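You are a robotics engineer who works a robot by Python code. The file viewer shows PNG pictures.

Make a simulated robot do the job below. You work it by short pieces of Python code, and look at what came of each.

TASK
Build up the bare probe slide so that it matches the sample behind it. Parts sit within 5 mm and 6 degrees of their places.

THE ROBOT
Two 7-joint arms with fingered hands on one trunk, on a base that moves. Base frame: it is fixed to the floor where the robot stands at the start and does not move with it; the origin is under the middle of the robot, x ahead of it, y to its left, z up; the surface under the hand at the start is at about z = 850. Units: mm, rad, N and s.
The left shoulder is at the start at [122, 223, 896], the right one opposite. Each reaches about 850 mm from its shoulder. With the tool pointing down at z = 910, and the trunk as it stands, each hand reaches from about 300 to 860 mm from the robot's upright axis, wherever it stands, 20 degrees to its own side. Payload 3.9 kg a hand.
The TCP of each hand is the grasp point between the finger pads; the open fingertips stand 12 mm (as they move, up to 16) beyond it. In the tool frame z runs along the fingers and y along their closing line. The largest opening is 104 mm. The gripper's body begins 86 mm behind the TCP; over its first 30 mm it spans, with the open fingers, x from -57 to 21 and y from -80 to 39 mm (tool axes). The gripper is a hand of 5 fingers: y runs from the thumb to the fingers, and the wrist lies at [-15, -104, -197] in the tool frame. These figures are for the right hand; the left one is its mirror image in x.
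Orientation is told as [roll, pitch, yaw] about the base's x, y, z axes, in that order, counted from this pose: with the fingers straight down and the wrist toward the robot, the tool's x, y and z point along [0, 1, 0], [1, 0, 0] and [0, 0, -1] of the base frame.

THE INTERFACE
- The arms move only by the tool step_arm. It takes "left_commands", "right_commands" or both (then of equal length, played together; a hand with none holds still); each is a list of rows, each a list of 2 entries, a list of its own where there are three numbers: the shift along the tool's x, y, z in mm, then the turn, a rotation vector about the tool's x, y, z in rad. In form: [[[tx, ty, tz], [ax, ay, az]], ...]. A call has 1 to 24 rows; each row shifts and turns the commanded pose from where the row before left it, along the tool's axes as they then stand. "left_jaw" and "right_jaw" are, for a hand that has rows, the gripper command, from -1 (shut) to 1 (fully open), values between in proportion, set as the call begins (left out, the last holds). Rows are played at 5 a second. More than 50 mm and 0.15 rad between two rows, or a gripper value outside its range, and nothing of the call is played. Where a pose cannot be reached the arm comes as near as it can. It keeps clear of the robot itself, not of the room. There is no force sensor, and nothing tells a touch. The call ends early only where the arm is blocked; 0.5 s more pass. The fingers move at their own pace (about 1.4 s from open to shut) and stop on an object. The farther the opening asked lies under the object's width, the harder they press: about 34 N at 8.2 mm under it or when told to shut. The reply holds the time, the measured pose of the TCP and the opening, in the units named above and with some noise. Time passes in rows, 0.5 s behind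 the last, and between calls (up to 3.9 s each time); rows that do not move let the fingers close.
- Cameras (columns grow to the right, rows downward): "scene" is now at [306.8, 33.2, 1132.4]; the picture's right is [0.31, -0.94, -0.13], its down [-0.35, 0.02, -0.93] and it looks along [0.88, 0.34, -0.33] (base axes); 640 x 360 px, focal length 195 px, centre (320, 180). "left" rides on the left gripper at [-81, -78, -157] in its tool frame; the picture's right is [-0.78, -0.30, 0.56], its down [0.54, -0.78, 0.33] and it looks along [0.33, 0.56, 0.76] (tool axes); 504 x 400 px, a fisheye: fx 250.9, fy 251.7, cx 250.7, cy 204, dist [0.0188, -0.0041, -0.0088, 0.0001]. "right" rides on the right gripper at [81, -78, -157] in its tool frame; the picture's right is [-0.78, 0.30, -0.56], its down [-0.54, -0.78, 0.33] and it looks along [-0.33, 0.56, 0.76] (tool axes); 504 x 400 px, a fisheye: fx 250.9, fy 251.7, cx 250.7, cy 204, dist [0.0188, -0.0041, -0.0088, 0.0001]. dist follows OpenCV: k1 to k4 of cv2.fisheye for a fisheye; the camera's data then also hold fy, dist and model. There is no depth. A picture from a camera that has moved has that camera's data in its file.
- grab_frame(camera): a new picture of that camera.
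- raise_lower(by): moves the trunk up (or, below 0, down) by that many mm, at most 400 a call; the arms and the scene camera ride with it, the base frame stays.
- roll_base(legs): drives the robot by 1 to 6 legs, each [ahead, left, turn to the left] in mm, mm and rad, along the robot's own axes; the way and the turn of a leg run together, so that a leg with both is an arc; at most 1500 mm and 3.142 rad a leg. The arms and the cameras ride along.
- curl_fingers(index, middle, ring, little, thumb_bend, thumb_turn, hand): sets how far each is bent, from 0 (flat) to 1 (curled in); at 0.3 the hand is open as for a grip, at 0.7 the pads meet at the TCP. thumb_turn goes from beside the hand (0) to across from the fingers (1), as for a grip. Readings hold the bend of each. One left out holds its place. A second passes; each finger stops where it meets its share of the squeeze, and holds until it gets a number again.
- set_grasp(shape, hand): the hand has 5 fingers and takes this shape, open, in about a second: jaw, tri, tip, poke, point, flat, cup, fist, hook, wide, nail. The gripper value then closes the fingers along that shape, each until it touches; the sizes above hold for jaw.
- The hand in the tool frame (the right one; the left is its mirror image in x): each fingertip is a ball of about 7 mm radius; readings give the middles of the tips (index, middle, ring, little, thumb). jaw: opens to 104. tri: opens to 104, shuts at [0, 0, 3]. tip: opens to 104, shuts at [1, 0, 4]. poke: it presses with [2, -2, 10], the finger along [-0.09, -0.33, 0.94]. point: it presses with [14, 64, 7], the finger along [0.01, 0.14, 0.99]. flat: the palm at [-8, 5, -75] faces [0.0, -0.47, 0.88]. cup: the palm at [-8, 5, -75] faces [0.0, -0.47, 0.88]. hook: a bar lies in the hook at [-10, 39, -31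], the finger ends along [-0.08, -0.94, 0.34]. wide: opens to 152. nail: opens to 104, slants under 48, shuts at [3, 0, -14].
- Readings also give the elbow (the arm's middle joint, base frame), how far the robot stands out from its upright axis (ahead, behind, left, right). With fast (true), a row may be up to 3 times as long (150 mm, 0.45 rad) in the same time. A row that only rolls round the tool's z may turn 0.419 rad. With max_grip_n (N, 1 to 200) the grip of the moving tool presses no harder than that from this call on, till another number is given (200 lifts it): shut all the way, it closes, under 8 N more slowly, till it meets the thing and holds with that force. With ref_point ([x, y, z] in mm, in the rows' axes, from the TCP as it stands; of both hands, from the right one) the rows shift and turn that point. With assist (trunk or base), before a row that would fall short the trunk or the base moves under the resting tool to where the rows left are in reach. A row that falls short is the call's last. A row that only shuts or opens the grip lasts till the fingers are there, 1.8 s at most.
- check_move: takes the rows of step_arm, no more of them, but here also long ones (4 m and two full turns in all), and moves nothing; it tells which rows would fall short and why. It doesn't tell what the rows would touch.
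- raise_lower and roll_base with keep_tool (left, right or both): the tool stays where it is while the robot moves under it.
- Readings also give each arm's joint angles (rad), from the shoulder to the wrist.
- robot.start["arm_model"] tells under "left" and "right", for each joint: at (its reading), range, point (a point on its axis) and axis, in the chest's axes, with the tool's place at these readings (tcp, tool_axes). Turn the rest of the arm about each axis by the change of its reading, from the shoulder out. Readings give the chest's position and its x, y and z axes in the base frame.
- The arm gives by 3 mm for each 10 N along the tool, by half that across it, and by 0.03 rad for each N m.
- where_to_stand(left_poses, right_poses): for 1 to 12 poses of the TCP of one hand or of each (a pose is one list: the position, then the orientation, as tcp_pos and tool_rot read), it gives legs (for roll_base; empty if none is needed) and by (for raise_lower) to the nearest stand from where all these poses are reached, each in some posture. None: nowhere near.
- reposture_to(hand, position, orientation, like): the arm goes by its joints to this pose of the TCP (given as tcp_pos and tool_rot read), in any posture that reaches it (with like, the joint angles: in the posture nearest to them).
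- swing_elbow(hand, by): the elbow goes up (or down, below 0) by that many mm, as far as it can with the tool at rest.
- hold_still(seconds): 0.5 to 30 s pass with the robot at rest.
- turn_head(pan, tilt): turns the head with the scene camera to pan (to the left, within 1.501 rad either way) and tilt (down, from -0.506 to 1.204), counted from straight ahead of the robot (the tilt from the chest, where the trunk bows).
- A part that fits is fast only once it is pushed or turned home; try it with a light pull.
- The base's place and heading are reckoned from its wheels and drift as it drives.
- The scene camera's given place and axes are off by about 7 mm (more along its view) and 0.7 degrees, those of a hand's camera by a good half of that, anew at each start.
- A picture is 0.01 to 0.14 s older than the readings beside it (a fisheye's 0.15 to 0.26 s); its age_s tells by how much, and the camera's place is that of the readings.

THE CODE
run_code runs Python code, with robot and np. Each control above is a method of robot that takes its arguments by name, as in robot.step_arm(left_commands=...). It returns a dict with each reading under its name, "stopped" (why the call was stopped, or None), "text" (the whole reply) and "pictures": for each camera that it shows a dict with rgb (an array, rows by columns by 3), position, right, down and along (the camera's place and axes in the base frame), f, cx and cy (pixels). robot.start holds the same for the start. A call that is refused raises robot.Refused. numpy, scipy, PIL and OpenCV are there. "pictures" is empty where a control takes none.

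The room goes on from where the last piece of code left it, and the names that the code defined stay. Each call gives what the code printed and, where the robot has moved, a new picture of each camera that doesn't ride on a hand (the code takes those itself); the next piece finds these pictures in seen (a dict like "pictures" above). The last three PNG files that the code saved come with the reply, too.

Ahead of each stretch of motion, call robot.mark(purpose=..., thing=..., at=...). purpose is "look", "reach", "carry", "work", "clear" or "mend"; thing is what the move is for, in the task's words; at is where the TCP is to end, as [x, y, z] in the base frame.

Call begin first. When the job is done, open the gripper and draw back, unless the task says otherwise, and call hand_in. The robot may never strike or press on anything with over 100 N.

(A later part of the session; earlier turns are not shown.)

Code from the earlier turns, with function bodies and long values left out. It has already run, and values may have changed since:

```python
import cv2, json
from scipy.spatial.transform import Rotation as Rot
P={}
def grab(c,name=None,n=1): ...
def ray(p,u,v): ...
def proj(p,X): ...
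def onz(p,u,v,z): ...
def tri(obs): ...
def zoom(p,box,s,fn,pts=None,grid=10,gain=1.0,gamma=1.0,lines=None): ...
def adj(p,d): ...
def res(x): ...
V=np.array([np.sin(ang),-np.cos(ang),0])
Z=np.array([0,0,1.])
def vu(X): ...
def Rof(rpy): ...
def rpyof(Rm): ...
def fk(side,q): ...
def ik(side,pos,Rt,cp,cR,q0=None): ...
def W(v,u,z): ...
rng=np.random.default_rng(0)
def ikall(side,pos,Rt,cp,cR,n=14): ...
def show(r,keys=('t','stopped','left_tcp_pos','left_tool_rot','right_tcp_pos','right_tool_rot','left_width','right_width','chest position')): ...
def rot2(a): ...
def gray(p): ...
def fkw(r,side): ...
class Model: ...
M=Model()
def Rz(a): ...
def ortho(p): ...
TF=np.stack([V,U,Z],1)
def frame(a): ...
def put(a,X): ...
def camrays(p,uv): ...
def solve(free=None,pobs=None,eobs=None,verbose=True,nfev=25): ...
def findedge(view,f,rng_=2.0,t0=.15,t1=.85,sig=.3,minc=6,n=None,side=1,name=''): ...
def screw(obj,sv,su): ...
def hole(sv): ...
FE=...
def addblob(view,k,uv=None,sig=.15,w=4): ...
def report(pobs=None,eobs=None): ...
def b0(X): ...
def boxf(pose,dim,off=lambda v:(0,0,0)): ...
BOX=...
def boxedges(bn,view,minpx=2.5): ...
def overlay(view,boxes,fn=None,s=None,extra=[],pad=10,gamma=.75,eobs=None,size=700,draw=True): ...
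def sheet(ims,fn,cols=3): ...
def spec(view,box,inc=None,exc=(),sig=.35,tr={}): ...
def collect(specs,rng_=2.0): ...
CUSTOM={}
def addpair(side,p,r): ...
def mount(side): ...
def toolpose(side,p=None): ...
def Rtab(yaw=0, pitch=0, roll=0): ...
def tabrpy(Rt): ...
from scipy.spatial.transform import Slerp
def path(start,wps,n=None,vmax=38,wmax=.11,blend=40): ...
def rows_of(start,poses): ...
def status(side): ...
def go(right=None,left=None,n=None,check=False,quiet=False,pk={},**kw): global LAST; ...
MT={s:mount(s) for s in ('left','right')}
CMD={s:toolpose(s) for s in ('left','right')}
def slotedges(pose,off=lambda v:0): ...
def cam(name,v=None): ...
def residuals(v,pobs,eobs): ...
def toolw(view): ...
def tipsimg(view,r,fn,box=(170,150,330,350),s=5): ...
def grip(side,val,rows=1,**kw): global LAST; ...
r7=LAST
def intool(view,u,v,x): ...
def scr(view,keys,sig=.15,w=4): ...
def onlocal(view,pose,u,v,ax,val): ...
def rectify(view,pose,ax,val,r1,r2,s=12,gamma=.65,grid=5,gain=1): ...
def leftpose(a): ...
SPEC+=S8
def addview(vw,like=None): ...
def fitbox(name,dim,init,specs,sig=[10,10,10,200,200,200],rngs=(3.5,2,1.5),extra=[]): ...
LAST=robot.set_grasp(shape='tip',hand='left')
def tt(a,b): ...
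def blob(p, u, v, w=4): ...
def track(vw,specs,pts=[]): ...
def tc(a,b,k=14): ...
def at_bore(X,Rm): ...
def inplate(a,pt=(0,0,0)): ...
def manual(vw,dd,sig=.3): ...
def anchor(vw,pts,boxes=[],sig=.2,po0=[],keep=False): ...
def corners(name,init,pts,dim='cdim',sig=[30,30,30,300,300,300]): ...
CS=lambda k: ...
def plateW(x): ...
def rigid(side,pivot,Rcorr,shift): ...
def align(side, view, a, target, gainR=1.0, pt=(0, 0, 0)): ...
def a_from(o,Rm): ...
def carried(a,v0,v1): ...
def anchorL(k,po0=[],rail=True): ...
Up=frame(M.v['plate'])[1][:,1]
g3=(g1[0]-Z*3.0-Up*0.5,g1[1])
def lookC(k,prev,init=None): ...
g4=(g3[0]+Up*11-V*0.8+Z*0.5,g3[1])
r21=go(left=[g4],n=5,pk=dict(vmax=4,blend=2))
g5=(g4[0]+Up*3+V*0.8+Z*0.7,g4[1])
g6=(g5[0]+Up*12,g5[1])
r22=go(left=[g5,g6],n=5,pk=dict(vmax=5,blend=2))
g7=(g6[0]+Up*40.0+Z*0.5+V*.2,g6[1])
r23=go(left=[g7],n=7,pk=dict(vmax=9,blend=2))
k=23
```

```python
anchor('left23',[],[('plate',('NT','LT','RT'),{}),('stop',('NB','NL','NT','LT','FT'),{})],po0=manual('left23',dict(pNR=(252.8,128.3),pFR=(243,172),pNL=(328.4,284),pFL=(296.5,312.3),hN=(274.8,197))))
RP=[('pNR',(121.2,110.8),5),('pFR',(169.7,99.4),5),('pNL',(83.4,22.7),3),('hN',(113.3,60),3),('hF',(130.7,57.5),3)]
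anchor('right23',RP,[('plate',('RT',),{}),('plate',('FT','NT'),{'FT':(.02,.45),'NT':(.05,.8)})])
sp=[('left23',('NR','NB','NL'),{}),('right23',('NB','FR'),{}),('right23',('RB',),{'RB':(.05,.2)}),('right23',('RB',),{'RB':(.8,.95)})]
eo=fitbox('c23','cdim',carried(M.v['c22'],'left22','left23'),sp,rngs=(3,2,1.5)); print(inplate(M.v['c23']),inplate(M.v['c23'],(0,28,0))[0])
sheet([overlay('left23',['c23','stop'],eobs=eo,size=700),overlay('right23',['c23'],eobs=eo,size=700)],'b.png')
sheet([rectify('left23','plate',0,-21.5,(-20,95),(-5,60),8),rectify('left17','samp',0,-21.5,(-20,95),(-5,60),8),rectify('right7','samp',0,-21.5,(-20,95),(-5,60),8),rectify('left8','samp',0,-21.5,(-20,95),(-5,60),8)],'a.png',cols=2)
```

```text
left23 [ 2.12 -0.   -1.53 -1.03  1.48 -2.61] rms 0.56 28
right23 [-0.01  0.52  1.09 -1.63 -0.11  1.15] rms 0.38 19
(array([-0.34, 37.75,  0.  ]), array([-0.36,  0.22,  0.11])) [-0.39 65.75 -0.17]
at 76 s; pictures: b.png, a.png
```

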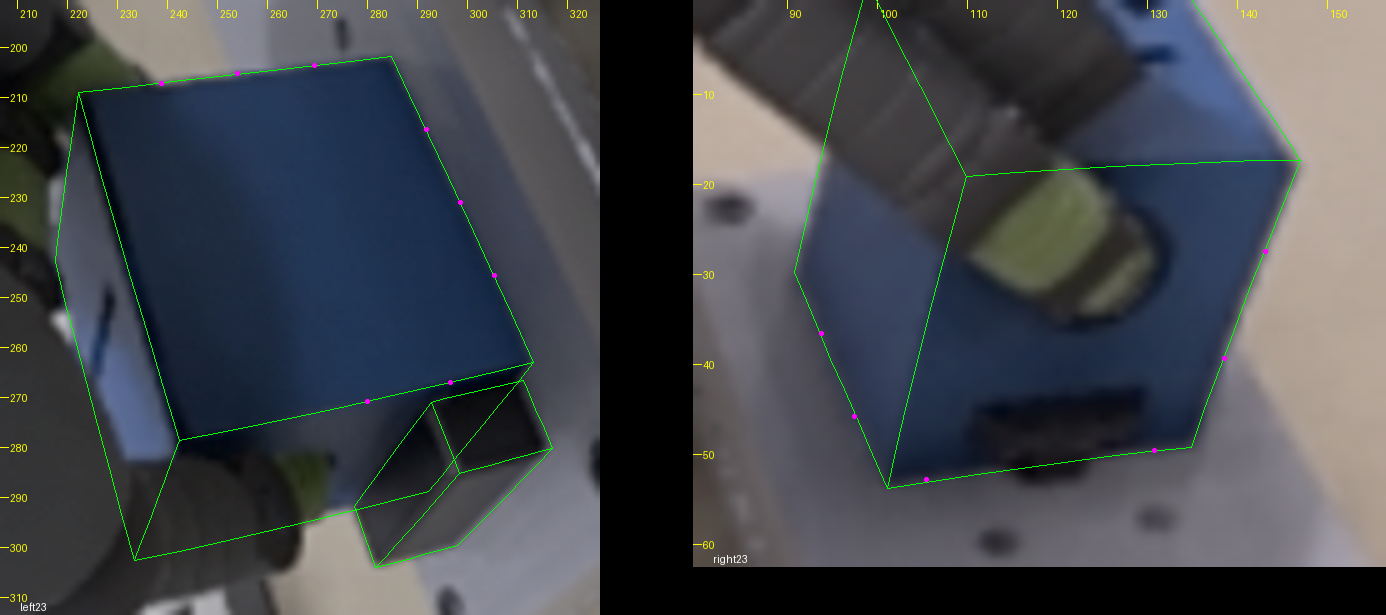

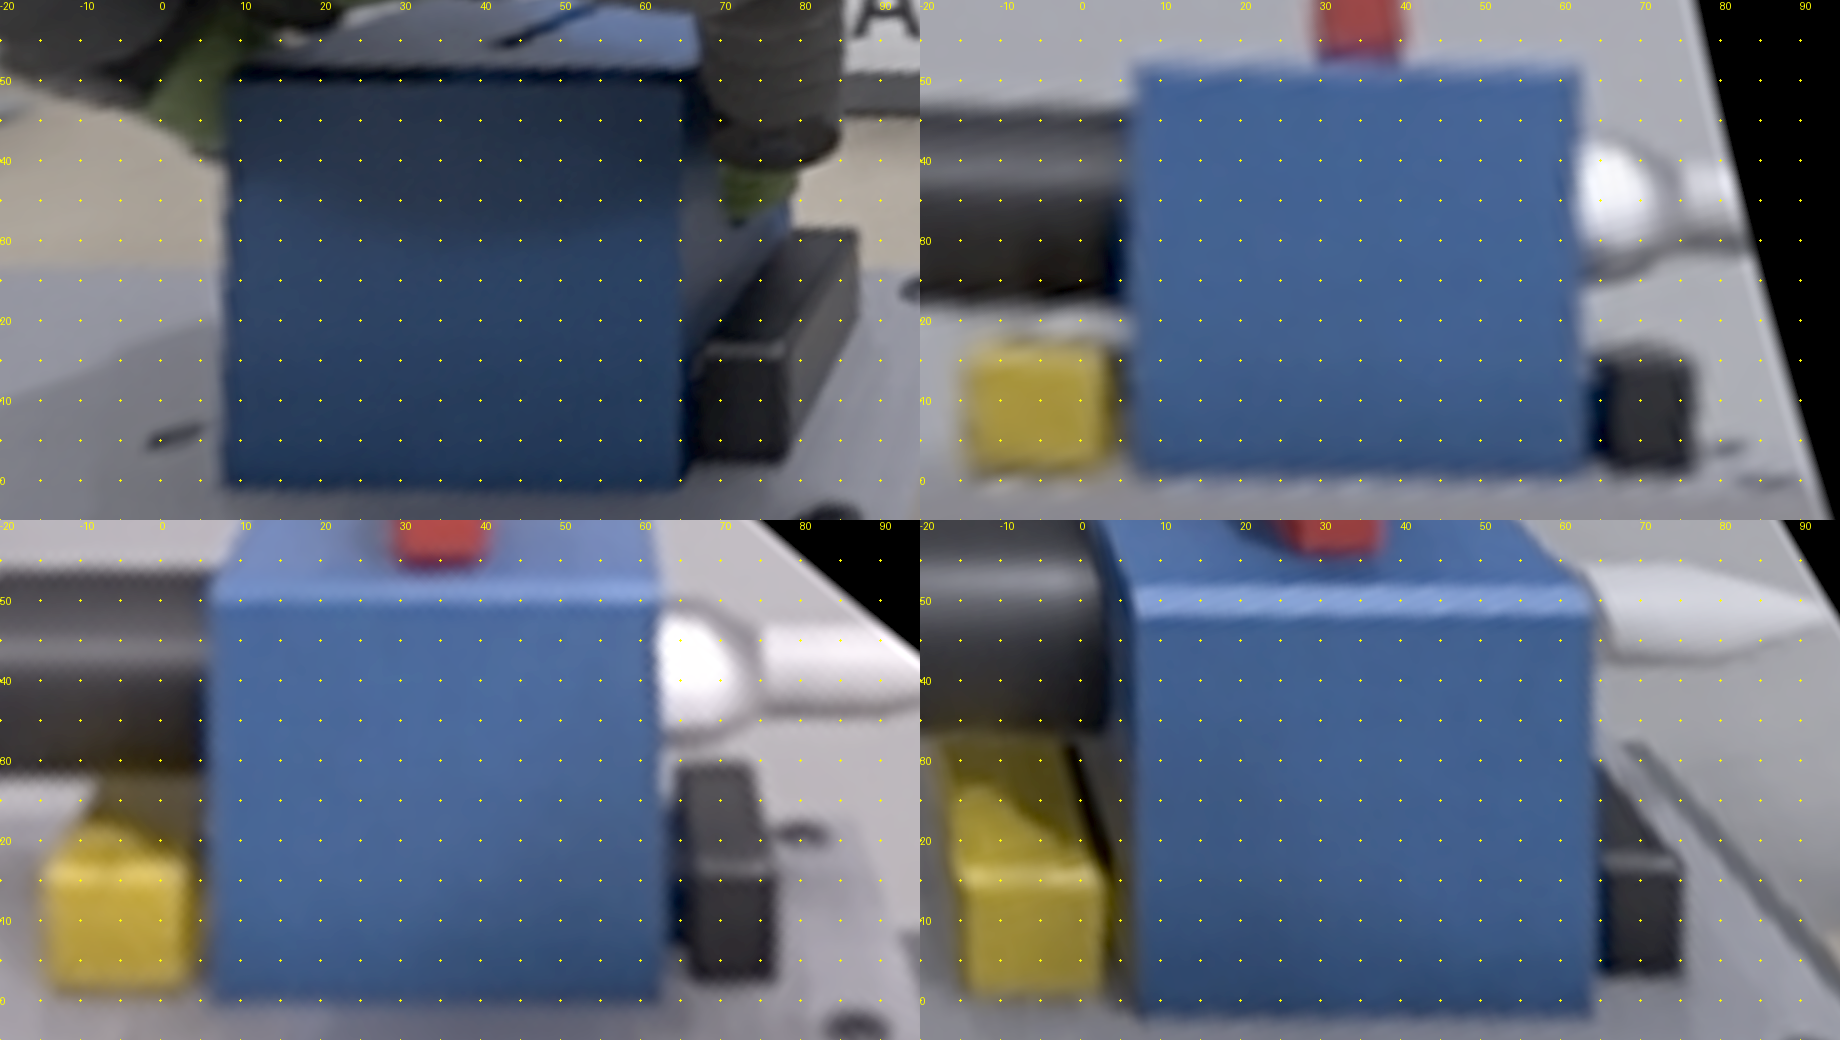

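```python
def caps(side,p,Rm,el=None):
    m=np.array([1 if side=='left' else -1,1,1.])
    L_=[((15,-90,-175),(17,5,-85),45),((5,25,-80),(0,45,0),14),((0,-50,-100),(0,-45,0),18),((15,-104,-197),(15,-104,-197),52),((-81,-78,-165),(-81,-78,-165),28),((-81,-78,-165),(0,-100,-175),12),((25,10,-80),(25,5,-45),25)]
    out=[(p+Rm@(m*a),p+Rm@(m*b),r_) for a,b,r_ in L_]
    if el is not None: out.append((p+Rm@(m*[15,-104,-197]),el,48))
    return out
ts=np.linspace(0,1,7)[:,None]
def cpts(cs): return np.concatenate([a+(b-a)*ts for a,b,_ in cs]),np.repeat([r_ for _,_,r_ in cs],len(ts))
def cdist(A,B): return (np.linalg.norm(A[0][:,None]-B[0][None],axis=2)-A[1][:,None]-B[1][None]).min()
cR=np.array(LAST['chest axes']).T; cp=np.array(LAST['chest position'])
RPOSES=[W(538,606,909),W(538,570,950),W(538,605,935),W(538,650,965),W(538,650,1010),W(538,520,935)]
RC=[]
for X in RPOSES:
    q,e,mg,el=ik('right',X,Rtab(0),cp,cR,r7['right_joint angles']); RC+=caps('right',X,Rtab(0),el); print(q,round(mg,2))
RC=cpts(RC)
hand=(P['left13']['rgb'].astype(int).max(2)<90)
mask=np.zeros((400,504),np.uint8); cv2.fillPoly(mask,[np.array([(0,240),(55,240),(160,150),(200,155),(255,185),(255,215),(250,285),(295,305),(295,345),(200,330),(130,400),(0,400)])],1)
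TG=np.array([W(526,606,897),W(538,650,950),W(538,560,932),W(538,650,990),W(507,526,897),W(507,698,897)])
def boxd(Pt,lo,hi): return np.linalg.norm(np.maximum(0,np.maximum(lo-Pt,Pt-hi)),axis=1)
def camof(p,Rm):
    a,Q=MT['left']; Rc=Rm@Q; c=dict(P['left13']); c['position']=p+Rm@a; c['right'],c['down'],c['along']=Rc.T; return c
best=[]
for i in range(30000):
    Rm=Rtab(rng.uniform(-70,20),rng.uniform(-55,0),rng.uniform(-25,50)); cpos=W(rng.uniform(330,440),rng.uniform(640,800),rng.uniform(940,1030)); p=cpos-Rm@MT['left'][0]
    c=camof(p,Rm); uv=proj(c,TG)
    if (uv[:,0]>485).any() or (uv[:,1]<15).any() or (uv[:,1]>385).any() or (uv[:,0]<15).any() or (np.hypot(uv[:,0]-251,uv[:,1]-204)>255).any(): continue
    if mask[uv[:5,1].astype(int),uv[:5,0].astype(int)].any(): continue
    A=cpts(caps('left',p,Rm)); Pv=A[0]@TF
    env=min((Pv[:,2]-878-A[1]).min(),(boxd(Pv,np.array([498,515,870]),np.array([579,715,950]))-A[1]).min(),(boxd(Pv,np.array([725,505,870]),np.array([830,720,1040]))-A[1]).min())
    if env<25: continue
    dr=cdist(A,RC)
    if dr<40: continue
    w=vu(TG[0]-cpos); az=np.degrees(np.arctan2(-w[1],w[0]))
    rot=np.degrees(Rot.from_matrix(CMD['left'][1].T@Rm).magnitude())
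    best.append((np.linalg.norm(w)*.3+az+rot*.15,p,Rm,az,dr,env,cpos,rot))
best.sort(key=lambda x:x[0]); print(len(best)); cand=[]
for b in best[:40]:
    q,e,mg,el=ik('left',b[1],b[2],cp,cR,LAST['left_joint angles'])
    if e<1 and mg>.03: cand.append(b); print(len(cand)-1,round(b[0]),vu(b[1]),tabrpy(b[2]),'cam',vu(b[6]),'az',round(b[3]),'clr',round(b[4]),round(b[5]),'rot',round(b[7]),q,round(mg,2),vu(el))
```

```text
[ 1.8  -0.05 -1.78  1.68  1.08 -1.53  1.91] 0.35
[ 1.95  0.05 -1.79  1.8   1.2  -1.5   1.91] 0.45
[ 1.88 -0.05 -1.78  1.68  1.16 -1.52  1.9 ] 0.35
[ 1.92 -0.18 -1.73  1.5   1.23 -1.53  1.82] 0.22
[ 2.04 -0.17 -1.71  1.47  1.34 -1.53  1.77] 0.23
[ 1.93  0.2  -1.82  1.96  1.13 -1.5   1.94] 0.51
115
0 117 [582.54 760.31 951.64] [ 42.1  -41.68 -57.15] cam [389.61 754.18 945.36] az 47 clr 51 26 rot 53 [ 0.78  1.42 -1.09  2.12  1.89  0.26 -1.13] 0.4 [ 129.15  992.2  1082.43]
1 120 [562.27 760.85 955.57] [ 44.69 -41.75 -60.37] cam [369.52 759.91 943.55] az 45 clr 42 25 rot 51 [ 0.35  1.45 -0.67  2.16  1.68  0.26 -0.97] 0.35 [ 107.19  992.23 1082.26]
2 120 [579.49 764.18 954.37] [ 30.7  -31.93 -47.6 ] cam [390.67 748.56 991.76] az 46 clr 45 30 rot 52 [ 2.12  1.39 -2.38  2.16  2.82  0.24 -1.76] 0.04 [ 149.7   993.21 1148.22]
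3 121 [541.19 775.15 961.49] [ 20.46 -41.37 -33.57] cam [354.58 741.69 998.28] az 38 clr 46 36 rot 66 [-0.29  1.76 -0.1   2.29  2.29  0.47 -1.06] 0.23 [ 118.97  991.6  1177.55]
4 121 [530.86 761.36 958.27] [ 17.54 -48.73 -35.51] cam [339.91 744.21 981.49] az 37 clr 44 28 rot 68 [ 0.28  1.6  -0.69  2.26  1.91  0.41 -0.79] 0.25 [  93.83  994.64 1126.98]
5 123 [552.3  759.35 981.68] [ 22.86 -53.18 -42.5 ] cam [359.38 751.83 986.3 ] az 41 clr 42 45 rot 66 [ 0.33  1.53 -0.66  2.19  1.68  0.37 -0.61] 0.32 [ 100.12  994.3  1105.35]
6 123 [574.66 764.86 956.32] [ 45.86 -38.01 -63.07] cam [381.83 771.17 947.78] az 49 clr 47 26 rot 47 [ 0.35  1.4  -0.59  2.11  1.52  0.12 -0.85] 0.4 [ 112.24  990.3  1069.35]
7 123 [570.32 763.24 973.53] [ 46.53 -52.77 -64.53] cam [380.12 768.05 940.39] az 48 clr 51 39 rot 59 [ 0.27  1.39 -0.6   2.07  1.2   0.41 -0.44] 0.45 [ 108.1   989.11 1063.5 ]
8 124 [568.11 770.39 967.1 ] [ 42.44 -43.2  -59.09] cam [375.23 769.86 957.47] az 47 clr 48 40 rot 53 [ 0.24  1.44 -0.51  2.13  1.53  0.21 -0.76] 0.38 [ 103.93  991.85 1080.4 ]
9 125 [605.73 748.42 955.56] [ 40.13 -46.16 -64.69] cam [414.27 771.59 945.43] az 56 clr 54 27 rot 51 [ 0.79  1.32 -1.04  1.94  0.81  0.25 -0.01] 0.57 [ 150.38  987.02 1060.91]
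10 125 [512.35 803.13 943.13] [ 25.86 -28.37 -34.35] cam [334.13 753.41 998.46] az 38 clr 58 26 rot 61 [ 0.61  1.69 -0.89  2.35 -0.02 -0.37  1.12] 0.16 [  77.52  991.98 1153.68]
11 126 [521.6  772.85 963.79] [ 26.73 -41.02 -43.67] cam [330.94 756.91 990.07] az 38 clr 41 38 rot 59 [ 0.25  1.71 -0.63  2.3   1.99  0.35 -0.92] 0.22 [  88.29  992.24 1162.93]
12 126 [599.57 736.38 958.8 ] [ 36.76 -50.91 -66.56] cam [410.4  773.11 946.18] az 55 clr 40 28 rot 54 [ 0.85  1.32 -1.12  1.91  0.7   0.37  0.17] 0.6 [ 154.92  986.86 1062.58]
13 127 [536.47 786.3  977.88] [ 44.42 -47.01 -56.15] cam [345.05 770.56 957.77] az 42 clr 49 49 rot 58 [ 0.4   1.63 -0.83  2.22  1.65  0.52 -0.82] 0.29 [  88.86  994.07 1137.83]
14 127 [590.71 752.9  978.23] [ 41.92 -44.83 -64.91] cam [398.96 772.86 966.86] az 53 clr 49 49 rot 51 [ 0.64  1.38 -0.84  2.03  0.83  0.19 -0.02] 0.48 [ 130.84  990.24 1070.33]
15 127 [531.88 793.07 978.4 ] [ 41.79 -43.08 -51.24] cam [340.6  767.68 970.34] az 41 clr 45 52 rot 57 [ 0.46  1.68 -0.86  2.28  1.89  0.46 -1.01] 0.24 [  82.75  992.8  1150.82]
16 127 [592.69 749.74 993.16] [ 43.9  -47.32 -66.75] cam [401.7  770.62 973.59] az 53 clr 45 46 rot 52 [ 0.64  1.38 -0.82  2.03  0.88  0.22 -0.06] 0.48 [ 131.73  990.03 1069.39]
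17 127 [566.41 764.79 962.25] [ 20.57 -42.99 -43.25] cam [376.08 763.58 994.94] az 46 clr 55 36 rot 60 [ 0.9   1.5  -1.14  2.13  1.86  0.11 -0.75] 0.39 [ 114.83  994.73 1105.1 ]
18 127 [543.78 757.17 952.52] [  1.85 -43.97 -26.76] cam [ 359.05  753.46 1008.71] az 41 clr 55 25 rot 72 [ 0.74  1.54 -1.04  2.19  2.02  0.17 -0.69] 0.33 [ 102.08  994.84 1113.41]
19 127 [580.14 760.91 965.05] [ 36.29 -30.26 -58.87] cam [389.27 770.72 992.78] az 50 clr 43 31 rot 43 [ 2.14  1.4  -2.36  2.11  2.3   0.06 -1.36] 0.21 [ 145.44  993.64 1147.66]
20 127 [574.66 746.18 956.96] [ 18.43 -50.21 -48.3 ] cam [383.84 769.73 975.18] az 49 clr 50 26 rot 61 [ 0.72  1.41 -0.99  2.02  0.85  0.25  0.23] 0.49 [ 128.49  991.78 1079.31]
21 127 [523.55 762.84 965.35] [ 29.15 -46.9  -50.91] cam [330.67 766.49 974.29] az 39 clr 41 36 rot 58 [ 0.44  1.64 -0.84  2.23  1.47  0.39 -0.48] 0.29 [  87.56  993.88 1139.98]
22 128 [521.56 780.25 968.65] [ 25.76 -42.23 -42.2 ] cam [330.96 762.17 994.04] az 39 clr 45 42 rot 60 [ 0.56  1.69 -0.92  2.29  1.97  0.31 -0.89] 0.23 [  77.83  991.96 1154.4 ]
23 128 [578.95 757.82 970.66] [ 32.84 -53.09 -58.21] cam [387.   776.42 960.3 ] az 51 clr 58 39 rot 59 [ 0.51  1.4  -0.79  2.01  0.93  0.34  0.  ] 0.51 [ 121.27  990.33 1069.38]
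24 128 [573.31 744.85 975.96] [ 32.81 -49.11 -61.67] cam [382.64 775.47 973.79] az 50 clr 41 38 rot 54 [ 0.73  1.43 -0.97  2.03  0.75  0.29  0.19] 0.48 [ 125.58  992.59 1084.51]
25 129 [529.74 791.93 946.51] [ 27.32 -29.29 -43.15] cam [344.87 767.53 996.75] az 42 clr 54 28 rot 54 [ 0.51  1.63 -0.75  2.26  0.14 -0.19  0.89] 0.26 [  88.21  993.92 1140.42]
26 129 [576.73 764.   965.69] [ 38.52 -38.6  -61.14] cam [384.32 779.06 972.73] az 51 clr 50 36 rot 47 [ 0.74  1.45 -0.95  2.08  0.81  0.1   0.02] 0.44 [ 120.84  993.59 1092.17]
27 129 [554.74 768.02 959.63] [ 32.49 -32.93 -55.55] cam [364.33 775.47 991.  ] az 46 clr 42 27 rot 47 [ 2.02  1.52 -2.23  2.16  2.23  0.02 -1.28] 0.33 [ 112.11  995.45 1127.73]
28 129 [569.83 749.82 971.89] [  9.75 -48.19 -38.05] cam [ 380.35  762.48 1007.01] az 47 clr 54 35 rot 66 [ 0.53  1.43 -0.73  2.09  0.99  0.1   0.22] 0.43 [ 117.2   992.38 1082.2 ]
29 129 [542.39 762.38 957.41] [ 20.38 -38.66 -45.78] cam [ 354.28  768.   1000.78] az 43 clr 45 28 rot 56 [ 0.03  1.53 -0.24  2.17  0.74  0.    0.35] 0.34 [  96.55  994.28 1108.45]
30 129 [580.83 755.04 997.59] [ 28.67 -49.61 -53.2 ] cam [ 388.17  767.87 1001.44] az 50 clr 41 47 rot 58 [ 0.52  1.42 -0.67  2.08  0.97  0.15  0.05] 0.43 [ 118.67  991.91 1078.94]
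31 130 [576.56 763.64 972.03] [ 34.1  -45.23 -57.88] cam [384.03 778.36 975.39] az 51 clr 54 44 rot 53 [ 0.52  1.44 -0.74  2.06  0.85  0.18  0.06] 0.46 [ 116.53  992.41 1082.43]
32 130 [537.07 757.49 961.69] [ 40.6  -52.05 -66.45] cam [346.96 783.87 940.24] az 45 clr 50 30 rot 56 [ 0.3   1.52 -0.72  2.08  0.99  0.52 -0.16] 0.44 [  99.55  993.95 1101.03]
33 130 [549.62 770.77 981.64] [ 24.53 -54.04 -46.8 ] cam [356.51 773.2  981.83] az 45 clr 51 49 rot 64 [ 0.34  1.56 -0.69  2.13  1.36  0.41 -0.28] 0.38 [  97.27  994.65 1115.21]
34 131 [592.19 749.45 972.71] [ 26.2  -32.88 -54.53] cam [ 405.21  766.79 1017.8 ] az 53 clr 42 45 rot 47 [ 0.72  1.31 -0.71  2.03  1.59 -0.33 -0.63] 0.48 [ 148.78  987.08 1060.44]
35 131 [568.78 738.36 975.95] [  7.6  -47.34 -40.14] cam [ 381.54  763.51 1016.02] az 47 clr 41 25 rot 65 [ 0.83  1.44 -1.01  2.07  0.52  0.13  0.74] 0.44 [ 126.32  993.43 1091.64]
36 131 [601.87 747.29 979.98] [ 25.82 -36.23 -53.58] cam [ 413.41  764.34 1018.58] az 55 clr 44 44 rot 50 [ 0.66  1.27 -0.63  2.01  1.6  -0.32 -0.64] 0.5 [ 153.02  983.33 1046.22]
37 131 [605.18 737.74 956.18] [  9.9  -45.8  -43.41] cam [418.76 766.52 997.61] az 56 clr 55 26 rot 62 [ 1.11  1.33 -1.31  1.92  0.31  0.16  0.91] 0.59 [ 164.89  988.95 1082.65]
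38 131 [574.94 776.34 985.63] [ 44.57 -37.23 -62.46] cam [381.99 783.28 981.37] az 51 clr 43 57 rot 46 [ 0.29  1.45 -0.43  2.12  0.98  0.04 -0.23] 0.4 [ 106.07  992.54 1084.84]
39 131 [544.61 774.72 961.03] [ 10.04 -37.78 -31.75] cam [ 362.39  761.02 1023.5 ] az 43 clr 54 37 rot 67 [-0.29  1.89 -0.1   2.2   1.99  0.34 -0.53] 0.32 [ 135.01  982.79 1215.87]
at 76 s; pictures: none, as the robot has not moved
```

```python
obsL=(W(522,795,957),Rtab(-38,-26,26))
c=camof(*obsL); print(proj(c,TG),vu(c['position']),cdist(cpts(caps('left',*obsL)),RC))
print(ik('left',*obsL,cp,cR,LAST['left_joint angles']))
pl,Rl=CMD['left']; sl=Slerp([0,1],Rot.from_matrix(np.array([Rl,obsL[1]])))
wl=[(pl-Rl[:,2]*40+Z*8,Rl),(W(505,715,985),sl(.45).as_matrix()),obsL]
yg=put(M.v['yel'],[0,0,12.5]); Ry=Rtab(0)
wr=[(W(600,352,985),Rtab(15)),(yg+Z*55-V*10,Ry),(yg+Z*38,Ry)]
go(left=wl,right=wr,check=True,n=12)
```

```text
[[388.59  85.81]
 [324.33  94.06]
 [366.46  36.8 ]
 [285.34  70.5 ]
 [414.56  26.99]
 [371.96 170.2 ]] [ 342.82  754.97 1016.9 ] 43.536955406709964
(array([ 0.55,  1.65, -0.72,  2.32,  0.42, -0.34,  0.7 ]), np.float64(0.005051784887418989), np.float64(0.19258917851699886), array([ 436.66,  896.17, 1147.32]))
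12 rows every row is in reach
left fingertips at the last pose, as now bent (base frame): [[784.0, 539.0, 966.0], [743.0, 569.0, 1009.0], [750.0, 582.0, 1019.0], [755.0, 591.0, 1028.0], [761.0, 578.0, 944.0]]
right fingertips at the last pose, as now bent (base frame): [[825.0, 72.0, 959.0], [819.0, 55.0, 959.0], [764.0, 59.0, 1019.0], [760.0, 49.0, 1025.0], [737.0, 96.0, 960.0]]
at 76 s; pictures: scene
```

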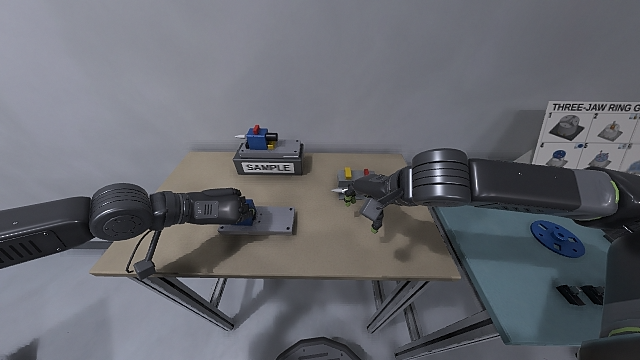

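```python
robot.mark(purpose='clear',thing='blue carriage',at=[float(a) for a in obsL[0]])
r=go(left=[(pl+Z*1.2-Up*.7,Rl)],n=4,left_jaw=0.5); print(r['left_fingertips'])
LAST=robot.set_grasp(shape='tip',hand='right'); print(LAST['left_fingertips'],LAST['right_fingertips'])
robot.mark(purpose='reach',thing='yellow stop',at=[float(a) for a in yg])
r24=go(left=wl,right=wr,n=13,right_jaw=0.22); print(r24['t'],r24['right_fingertips'],r24['left_joint angles'])
grab('left','left24',8); grab('right','right24',8); addview('left24'); addview('right24')
zoom(P['left24'],(230,0,480,220),5,'a.png',gamma=.7); zoom(P['right24'],(130,140,340,350),5,'b.png',gamma=.7)
```

```text
left at [537.23 647.83 934.43] [ 42.99  -1.7  -92.45] | off cmd [-2.65  1.13  2.16] mrad [ 0.36  0.62 -2.33] w 77.8
[[-0.3, 46.3, 4.8], [9.5, -3.5, -47.6], [25.0, -6.5, -55.8], [35.8, -7.8, -62.6], [0.1, -46.9, 3.6]]
[[-0.3, 46.3, 4.8], [9.5, -3.5, -47.6], [25.0, -6.5, -55.8], [35.8, -7.8, -62.6], [0.1, -46.9, 3.6]] [[-0.1, 57.3, 1.7], [-9.1, -3.3, -45.9], [-24.6, -6.7, -55.4], [-36.2, -8.0, -62.2], [0.0, -58.6, 1.1]]
right at [697.09 355.85 962.97] [-0.06 -0.06  0.17] | off cmd [-1.75  0.34  0.55] mrad [-1.02 -1.06  2.89] w 61.4
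left at [520.07 797.61 959.83] [ 26.29 -25.95 -38.25] | off cmd [-1.93  2.61  2.83] mrad [ 4.1  -2.04 -2.17] w 77.8
83.8 [[-0.5, 38.1, 3.8], [-9.1, -4.8, -46.2], [-24.6, -6.7, -55.4], [-36.2, -8.0, -62.2], [-0.2, -38.6, 2.8]] [2.005, 1.644, -2.117, 2.323, 0.639, -0.394, 0.415]
at 84 s; pictures: scene, a.png, b.png
```

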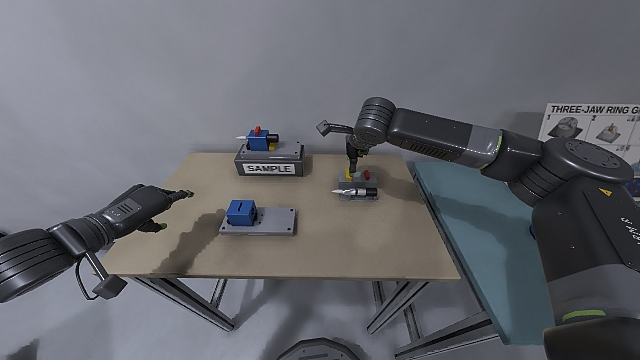

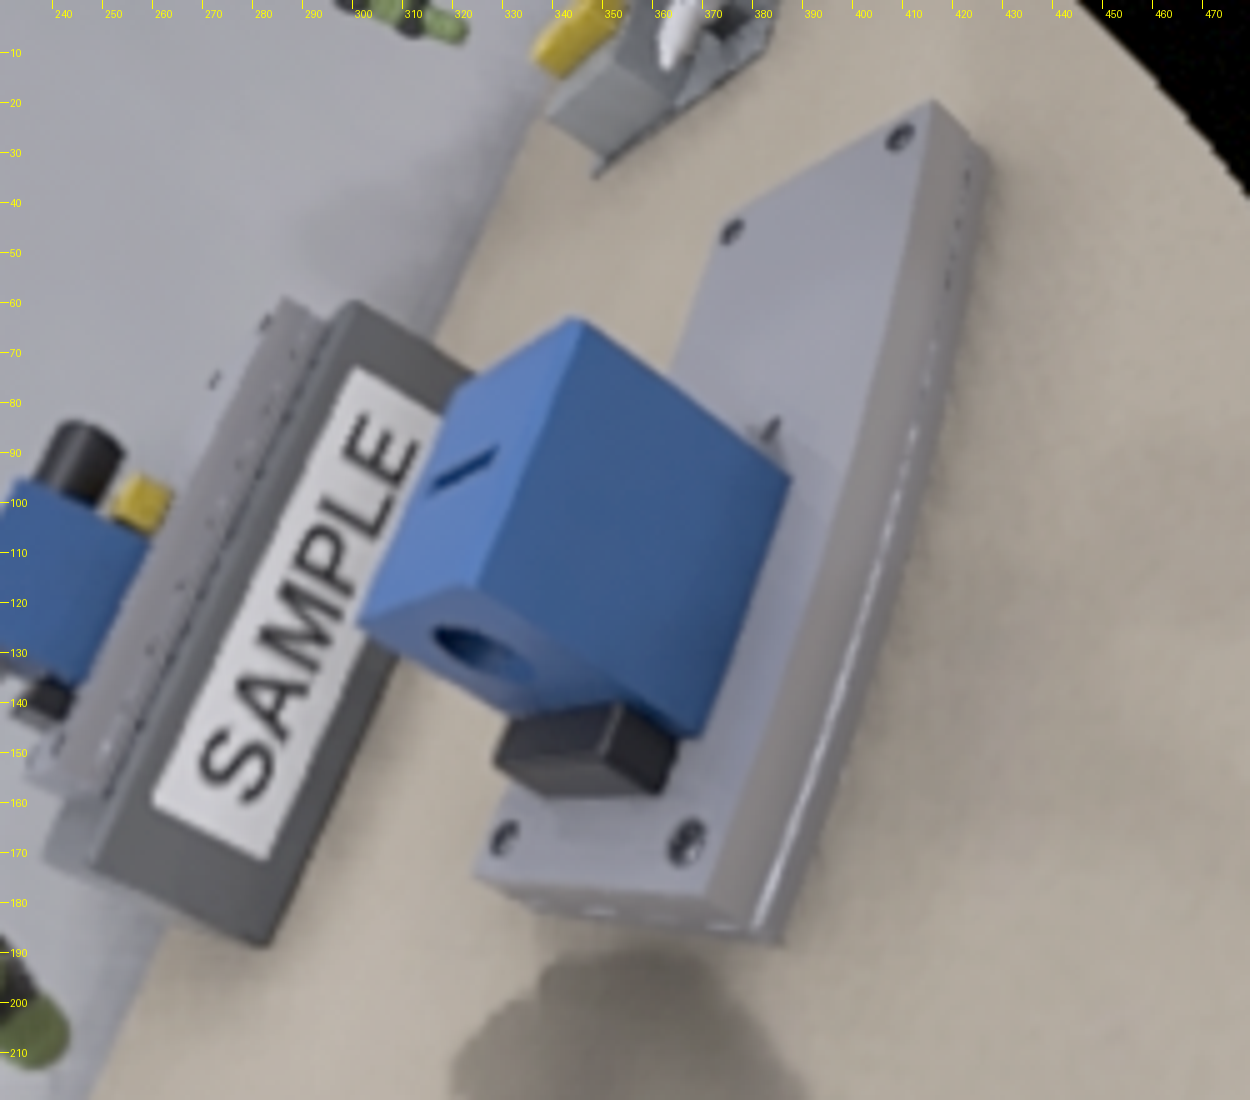

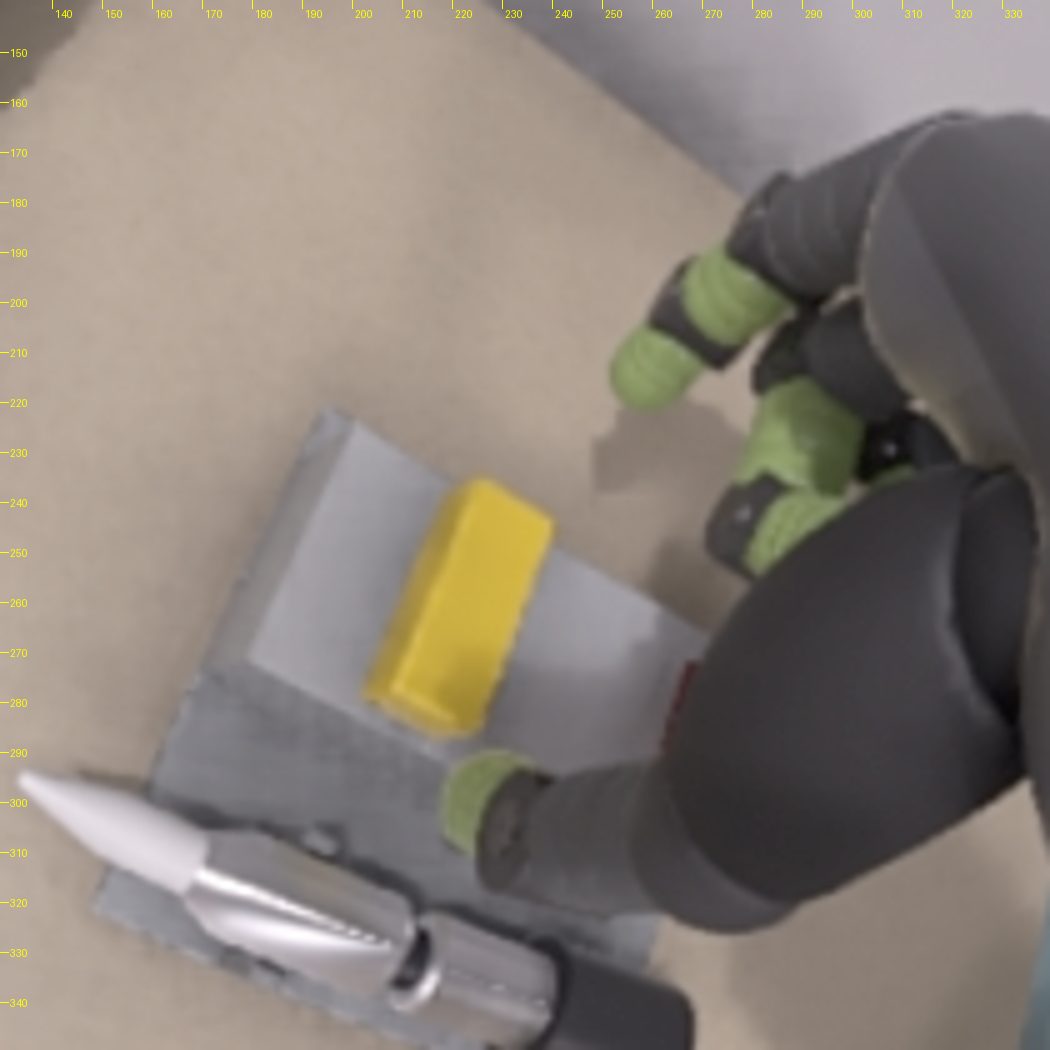

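```python
M.add('probe',[639.5,308.5,903.5,0,0,0],[10,10,10,50,50,.01]); M.add('qdim',[12,35,9.75,103,5],[1.5,3,1,5,1])  # cap r, cap len, body r, tip u, stylus r
def probeedges(pose):
    def cyl(u0,u1,ri): return lambda v:(put(v[pose],[0,u0(v),0]),put(v[pose],[0,u1(v),0]),v['qdim'][ri])
    cap=cyl(lambda v:-v['qdim'][1],lambda v:0,0); b1=cyl(lambda v:0,lambda v:26,2); b2=cyl(lambda v:32,lambda v:60,2); st=cyl(lambda v:69,lambda v:84,4)
    return lambda view:{k+s:(f,True) for k,f in (('cap',cap),('b1',b1),('b2',b2),('st',st)) for s in '+-'}
CUSTOM['probe']=probeedges('probe')
def ptip(pose): return lambda v:put(v[pose],[0,v['qdim'][3],0])
def probelines(pose,view):
    c=cam(view); out=[]; o,Rm=frame(M.v[pose]); q=M.v['qdim']
    for u,r_ in ((-q[1],q[0]),(0,q[0]),(26,q[2]),(31,q[2]),(60,q[2]),(69,q[4]),(q[3],.7)):
        a=np.linspace(0,2*np.pi,17); X=o+np.stack([r_*np.cos(a),u+0*a,r_*np.sin(a)],1)@Rm.T; out+=[(X[i],X[i+1]) for i in range(16)]
    return out
FE['tip']=ptip('probe')
M.pobs+=manual('left0',dict(tip=(319,163.9)),.5)+manual('right3',dict(tip=(168.3,155.2)),.5)+manual('right4',dict(tip=(165.3,64)),.5)+manual('right24',dict(tip=(134.3,295.3)),.5)+manual('left7',dict(tip=(486.2,178)),.5)+manual('left17',dict(tip=(232.5,182.3)),.5)+manual('right8',dict(tip=(261.3,161.3)),.5)
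M.pobs+=manual('left24',dict(pNR=(409.4,26.8),pFR=(376,45.7),pNL=(366.8,167.8),pFL=(330.4,166.8),hN=(383.6,85.5),sNR=(282.6,64),sFR=(272.3,75.7)))
for vw in ('right3','right4','left0','right0','right2'): spec(vw,'probe',exc=('st+','st-') if vw!='right3' else ())
spec('right24','probe',exc=('cap+','cap-')); spec('left8','probe',inc=('cap+','cap-','st+','st-'))
spec('right24','yel'); spec('right24','rack',inc=('NT','LT'),tr={'NT':(.75,.97)})
spec('left24','plate',inc=('NT','LT','RT')); spec('left24','stop',inc=('NB','NL','NT','LT','FT','LB','FL'))
M.add('cr',[538.4,649.5,897.6,0,0,0],[3,3,.4,15,5,5]); BOX['cr']=boxf('cr','cdim')
spec('left24','cr',inc=('NB','NR','RT','FT','FL','NL'),tr={'FL':(.45,.95),'NL':(.35,.9)})
def gsolve(verbose=True,rngs=(2.5,1.5)):
    for rg_ in rngs:
        M.eobs=collect(SPEC,rg_); used=set(o['view'] for o in M.eobs+M.pobs)
        solve(free=[k for k in M.v if k in GL or (k.startswith('n_') and k[2:] in used)],verbose=verbose and rg_==rngs[-1],nfev=3)
GL=['m_left','m_right','m_scene','base0','plate','samp','pdim','car','cdim','yel','ydim','red','rdim','rack','kdim','sloc','pbox','slot','cars','rail','stop','probe','qdim','cr']
solve(['n_left24','n_right24','probe','qdim'],eobs=[],verbose=False,nfev=3)
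gsolve()
print(M.v['n_left24'],M.v['n_right24'],inplate(M.v['cr']))
sheet([overlay('right24',['yel'],size=560),overlay('left24',['cr','stop'],size=560),overlay('right24',[],extra=probelines('probe','right24'),size=560),overlay('right3',[],extra=probelines('probe','right3'),size=560),overlay('right4',[],extra=probelines('probe','right4'),size=560),overlay('left8',[],extra=probelines('probe','left8'),size=560)],'a.png')
```

```text
m_left [ 2.57 -0.84 -0.59 -2.29  1.52  1.38] +- [0.74 0.75 0.85 1.67 1.54 1.52]
m_right [-0.06 -1.4  -0.92 -1.13  1.97  0.64] +- [0.8  0.77 0.84 1.57 1.61 1.59]
m_scene [ 2.71  0.26 -5.69  9.65  8.56 10.86] +- [2.51 2.66 1.67 4.69 4.23 2.81]
base0 [-6.26 -7.02 -6.93] +- [1.09 1.59 1.87]
plate [538.72 612.21 897.68  -2.82] +- [0.7  0.65 0.47 1.85]
samp [779.2  611.67 967.62  -0.69] +- [0.67 0.68 0.53 2.  ]
pdim [31.02 85.77 11.98 -5.95  0.61] +- [0.06 0.11 0.1  0.12 0.11]
car [ 778.72  176.61  876.37 1387.24] +- [0.86 0.77 0.7  4.46]
cdim [47.34 56.34 51.58] +- [0.19 0.15 0.17]
yel [698.36 355.91 911.97   1.95] +- [0.69 0.66 0.56 9.3 ]
ydim [43.01 17.47 14.64] +- [0.21 0.21 0.27]
red [698.22 295.89 911.83  -5.77] +- [ 0.73  0.7   0.59 17.59]
rdim [33.35 11.05 14.37] +- [0.23 0.18 0.22]
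rack [697.16 326.06 877.62  -2.61] +- [2.12 0.68 3.96 5.94]
kdim [ 48.   120.11  33.06] +- [3.98 0.41 3.92]
sloc [34.47 -4.92  0.45  1.21] +- [0.16 0.29 0.25 0.25]
pbox [ 80.45 190.2   16.  ] +- [0.26 0.35 4.  ]
slot [-0.26 14.36  2.38] +- [0.14 0.19 0.1 ]
cars [  661.1    442.65   901.55 -1643.36    -0.06 -1571.  ] +- [0.7  0.65 0.52 7.67 0.99 0.99]
rail [27.09  7.12  4.37  4.64 66.5 ] +- [0.28 0.27 0.22 0.23 2.  ]
stop [39.33 10.47 15.13 72.07] +- [0.31 0.19 0.21 0.16]
probe [637.93 308.07 903.53   0.57  11.85  -0.  ] +- [0.74 4.51 0.7  2.75 6.28 0.01]
qdim [ 13.2   34.98  10.14 102.63   5.78] +- [0.13 3.   0.08 4.47 0.13]
cr [538.36 649.88 897.7   -4.44  -1.36   0.44] +- [0.92 0.76 0.36 7.87 4.48 4.69]
chi2 508.1 n 888 it 2
[ 0.9   0.39 -1.11  0.51  1.73 -0.41] [ 0.69 -1.67  1.3   1.58  0.87  0.79] (array([-0.46, 37.66,  0.02]), array([-0.08,  0.03, -0.09]))
at 84 s; pictures: a.png
```

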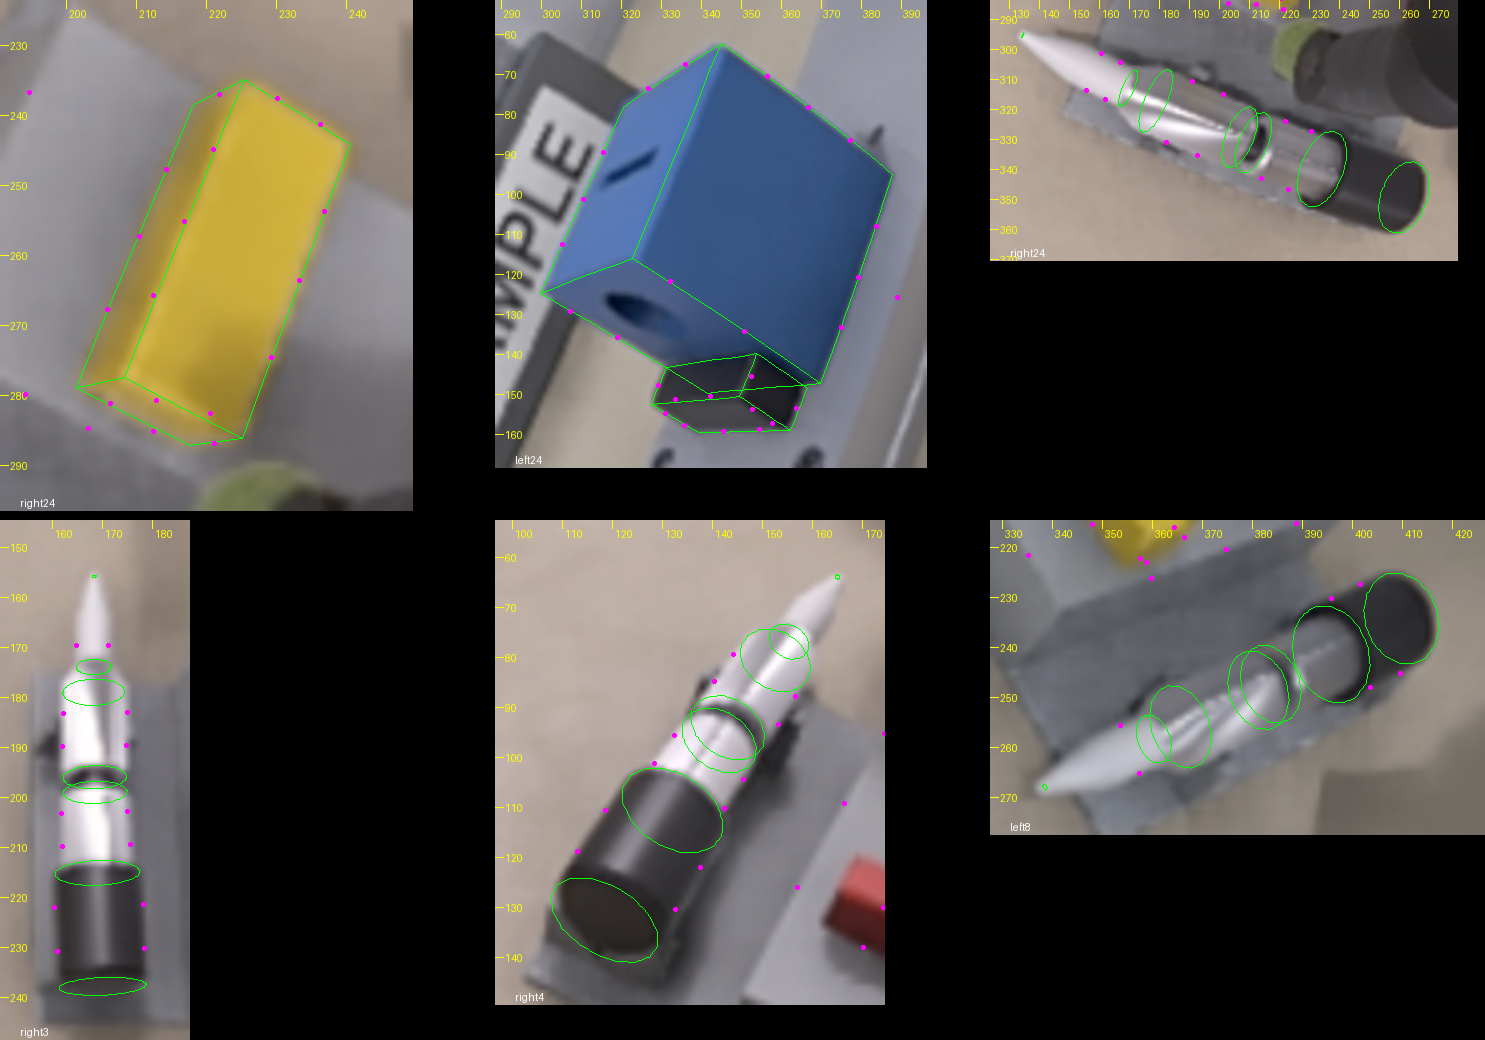

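```python
p,Rt=toolw('right24'); d=put(M.v['yel'],[0,0,13.0])-p; print(vu(d))
ty=CMD['right'][0]+d
r25=go(right=[(ty,CMD['right'][1])],n=4)
grab('left','left25',6); grab('right','right25',6); addview('left25','left24'); addview('right25','right24')
anchor('right25',[],[('yel',('LB','RT','FT','FL'),{}),('rack',('NT','LT'),{'NT':(.75,.97)})],po0=[])
p,Rt=toolw('right25'); T=np.array(r25['right_fingertips'])@Rt.T+p; o,Rm=frame(M.v['yel']); print((T[[0,4]]-o)@Rm)
a=tipsimg('right25',r25,None,box=(190,190,300,320),s=7)
sheet([a,zoom(cam('left25'),(300,0,390,50),9,None,pts=T,gamma=.7)],'a.png')
```

```text
[ -1.25   0.11 -38.1 ]
right at [698.31 355.24 926.03] [ 0.01 -0.17  0.21] | off cmd [ 0.72 -0.38  1.7 ] mrad [ 0.14 -2.95  3.6 ] w 61.4
right25 [ 0.61 -0.36 -1.37  0.25  0.32 -0.12] rms 0.24 15
[[ 37.81  -0.95  11.93]
 [-38.9   -0.79  12.67]]
at 85 s; pictures: scene, a.png
```

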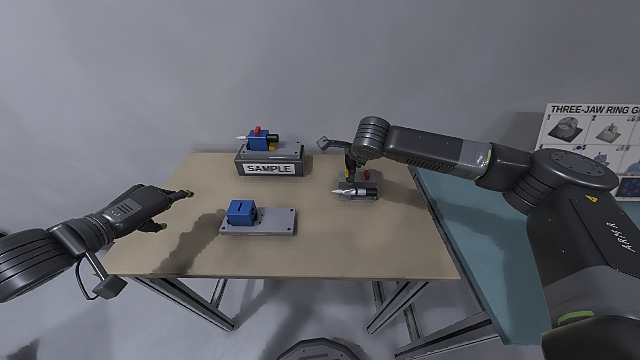

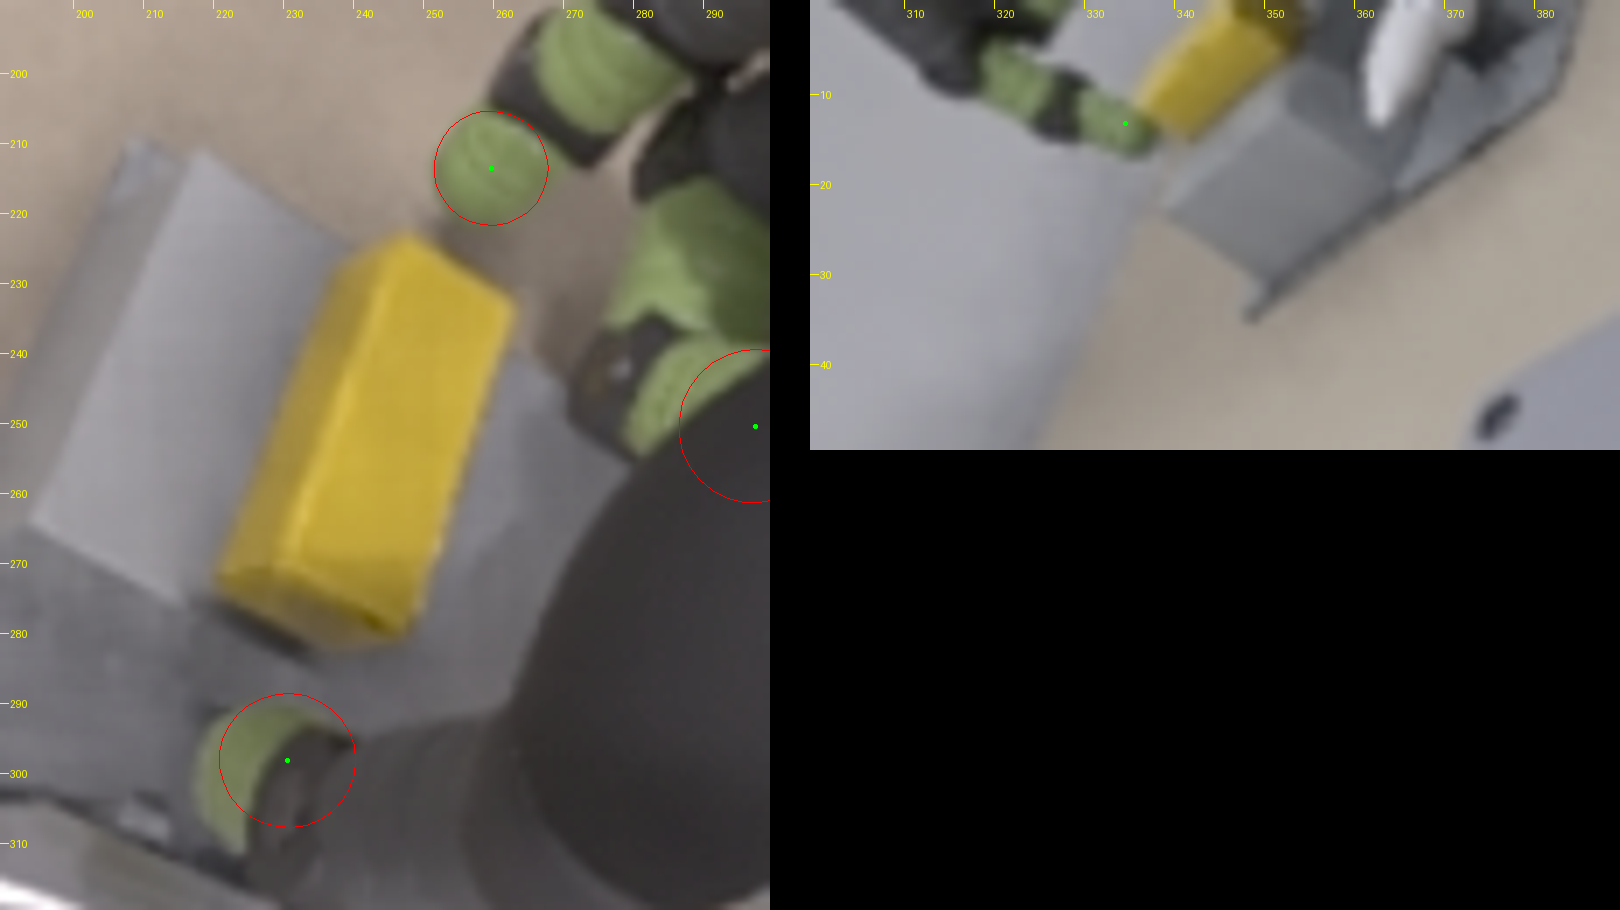

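```python
M.add('rack',M.v['rack'],[20,20,20,100])
anchor('right25',[],[('yel',('LB','RT','FT','FL'),{}),('rack',('NT','LT'),{'NT':(.75,.97)}),('probe',('b1+','b1-','b2+','b2-','st+','st-'),{})],po0=manual('right25',dict(tip=tuple(proj(cam('right25'),FE['tip'](M.v))[0])),5))
LP=dict(pNR=(409.4,26.8),pFR=(376,45.7),pNL=(366.8,167.8),pFL=(330.4,166.8),hN=(383.6,85.5))
anchor('left25',[],[('plate',('NT','LT','RT'),{}),('yel',('LB','LT'),{}),('rack',('LT',),{})])
X,e=tri([(cam('right25'),259.3,213.5),(cam('left25'),334.5,13.6)]); print((X-o)@Rm,e)
p,Rt=toolw('right25'); T=np.array(r25['right_fingertips'])@Rt.T+p; print((T[[0,4]]-o)@Rm)
sheet([overlay('right25',['yel'],extra=probelines('probe','right25'),size=800),overlay('left25',['yel'],size=700,pad=20)],'a.png')
```

```text
right25 [ 0.59 -0.47 -1.36 -0.27  0.57  0.55] rms 0.25 29
left25 [ 1.25  0.36 -0.81  1.46  0.45 -0.46] rms 0.12 13
[37.88 -0.54 11.88] [0.24 0.24]
[[ 37.82  -0.98  11.94]
 [-38.89  -0.75  12.69]]
at 85 s; pictures: a.png
```

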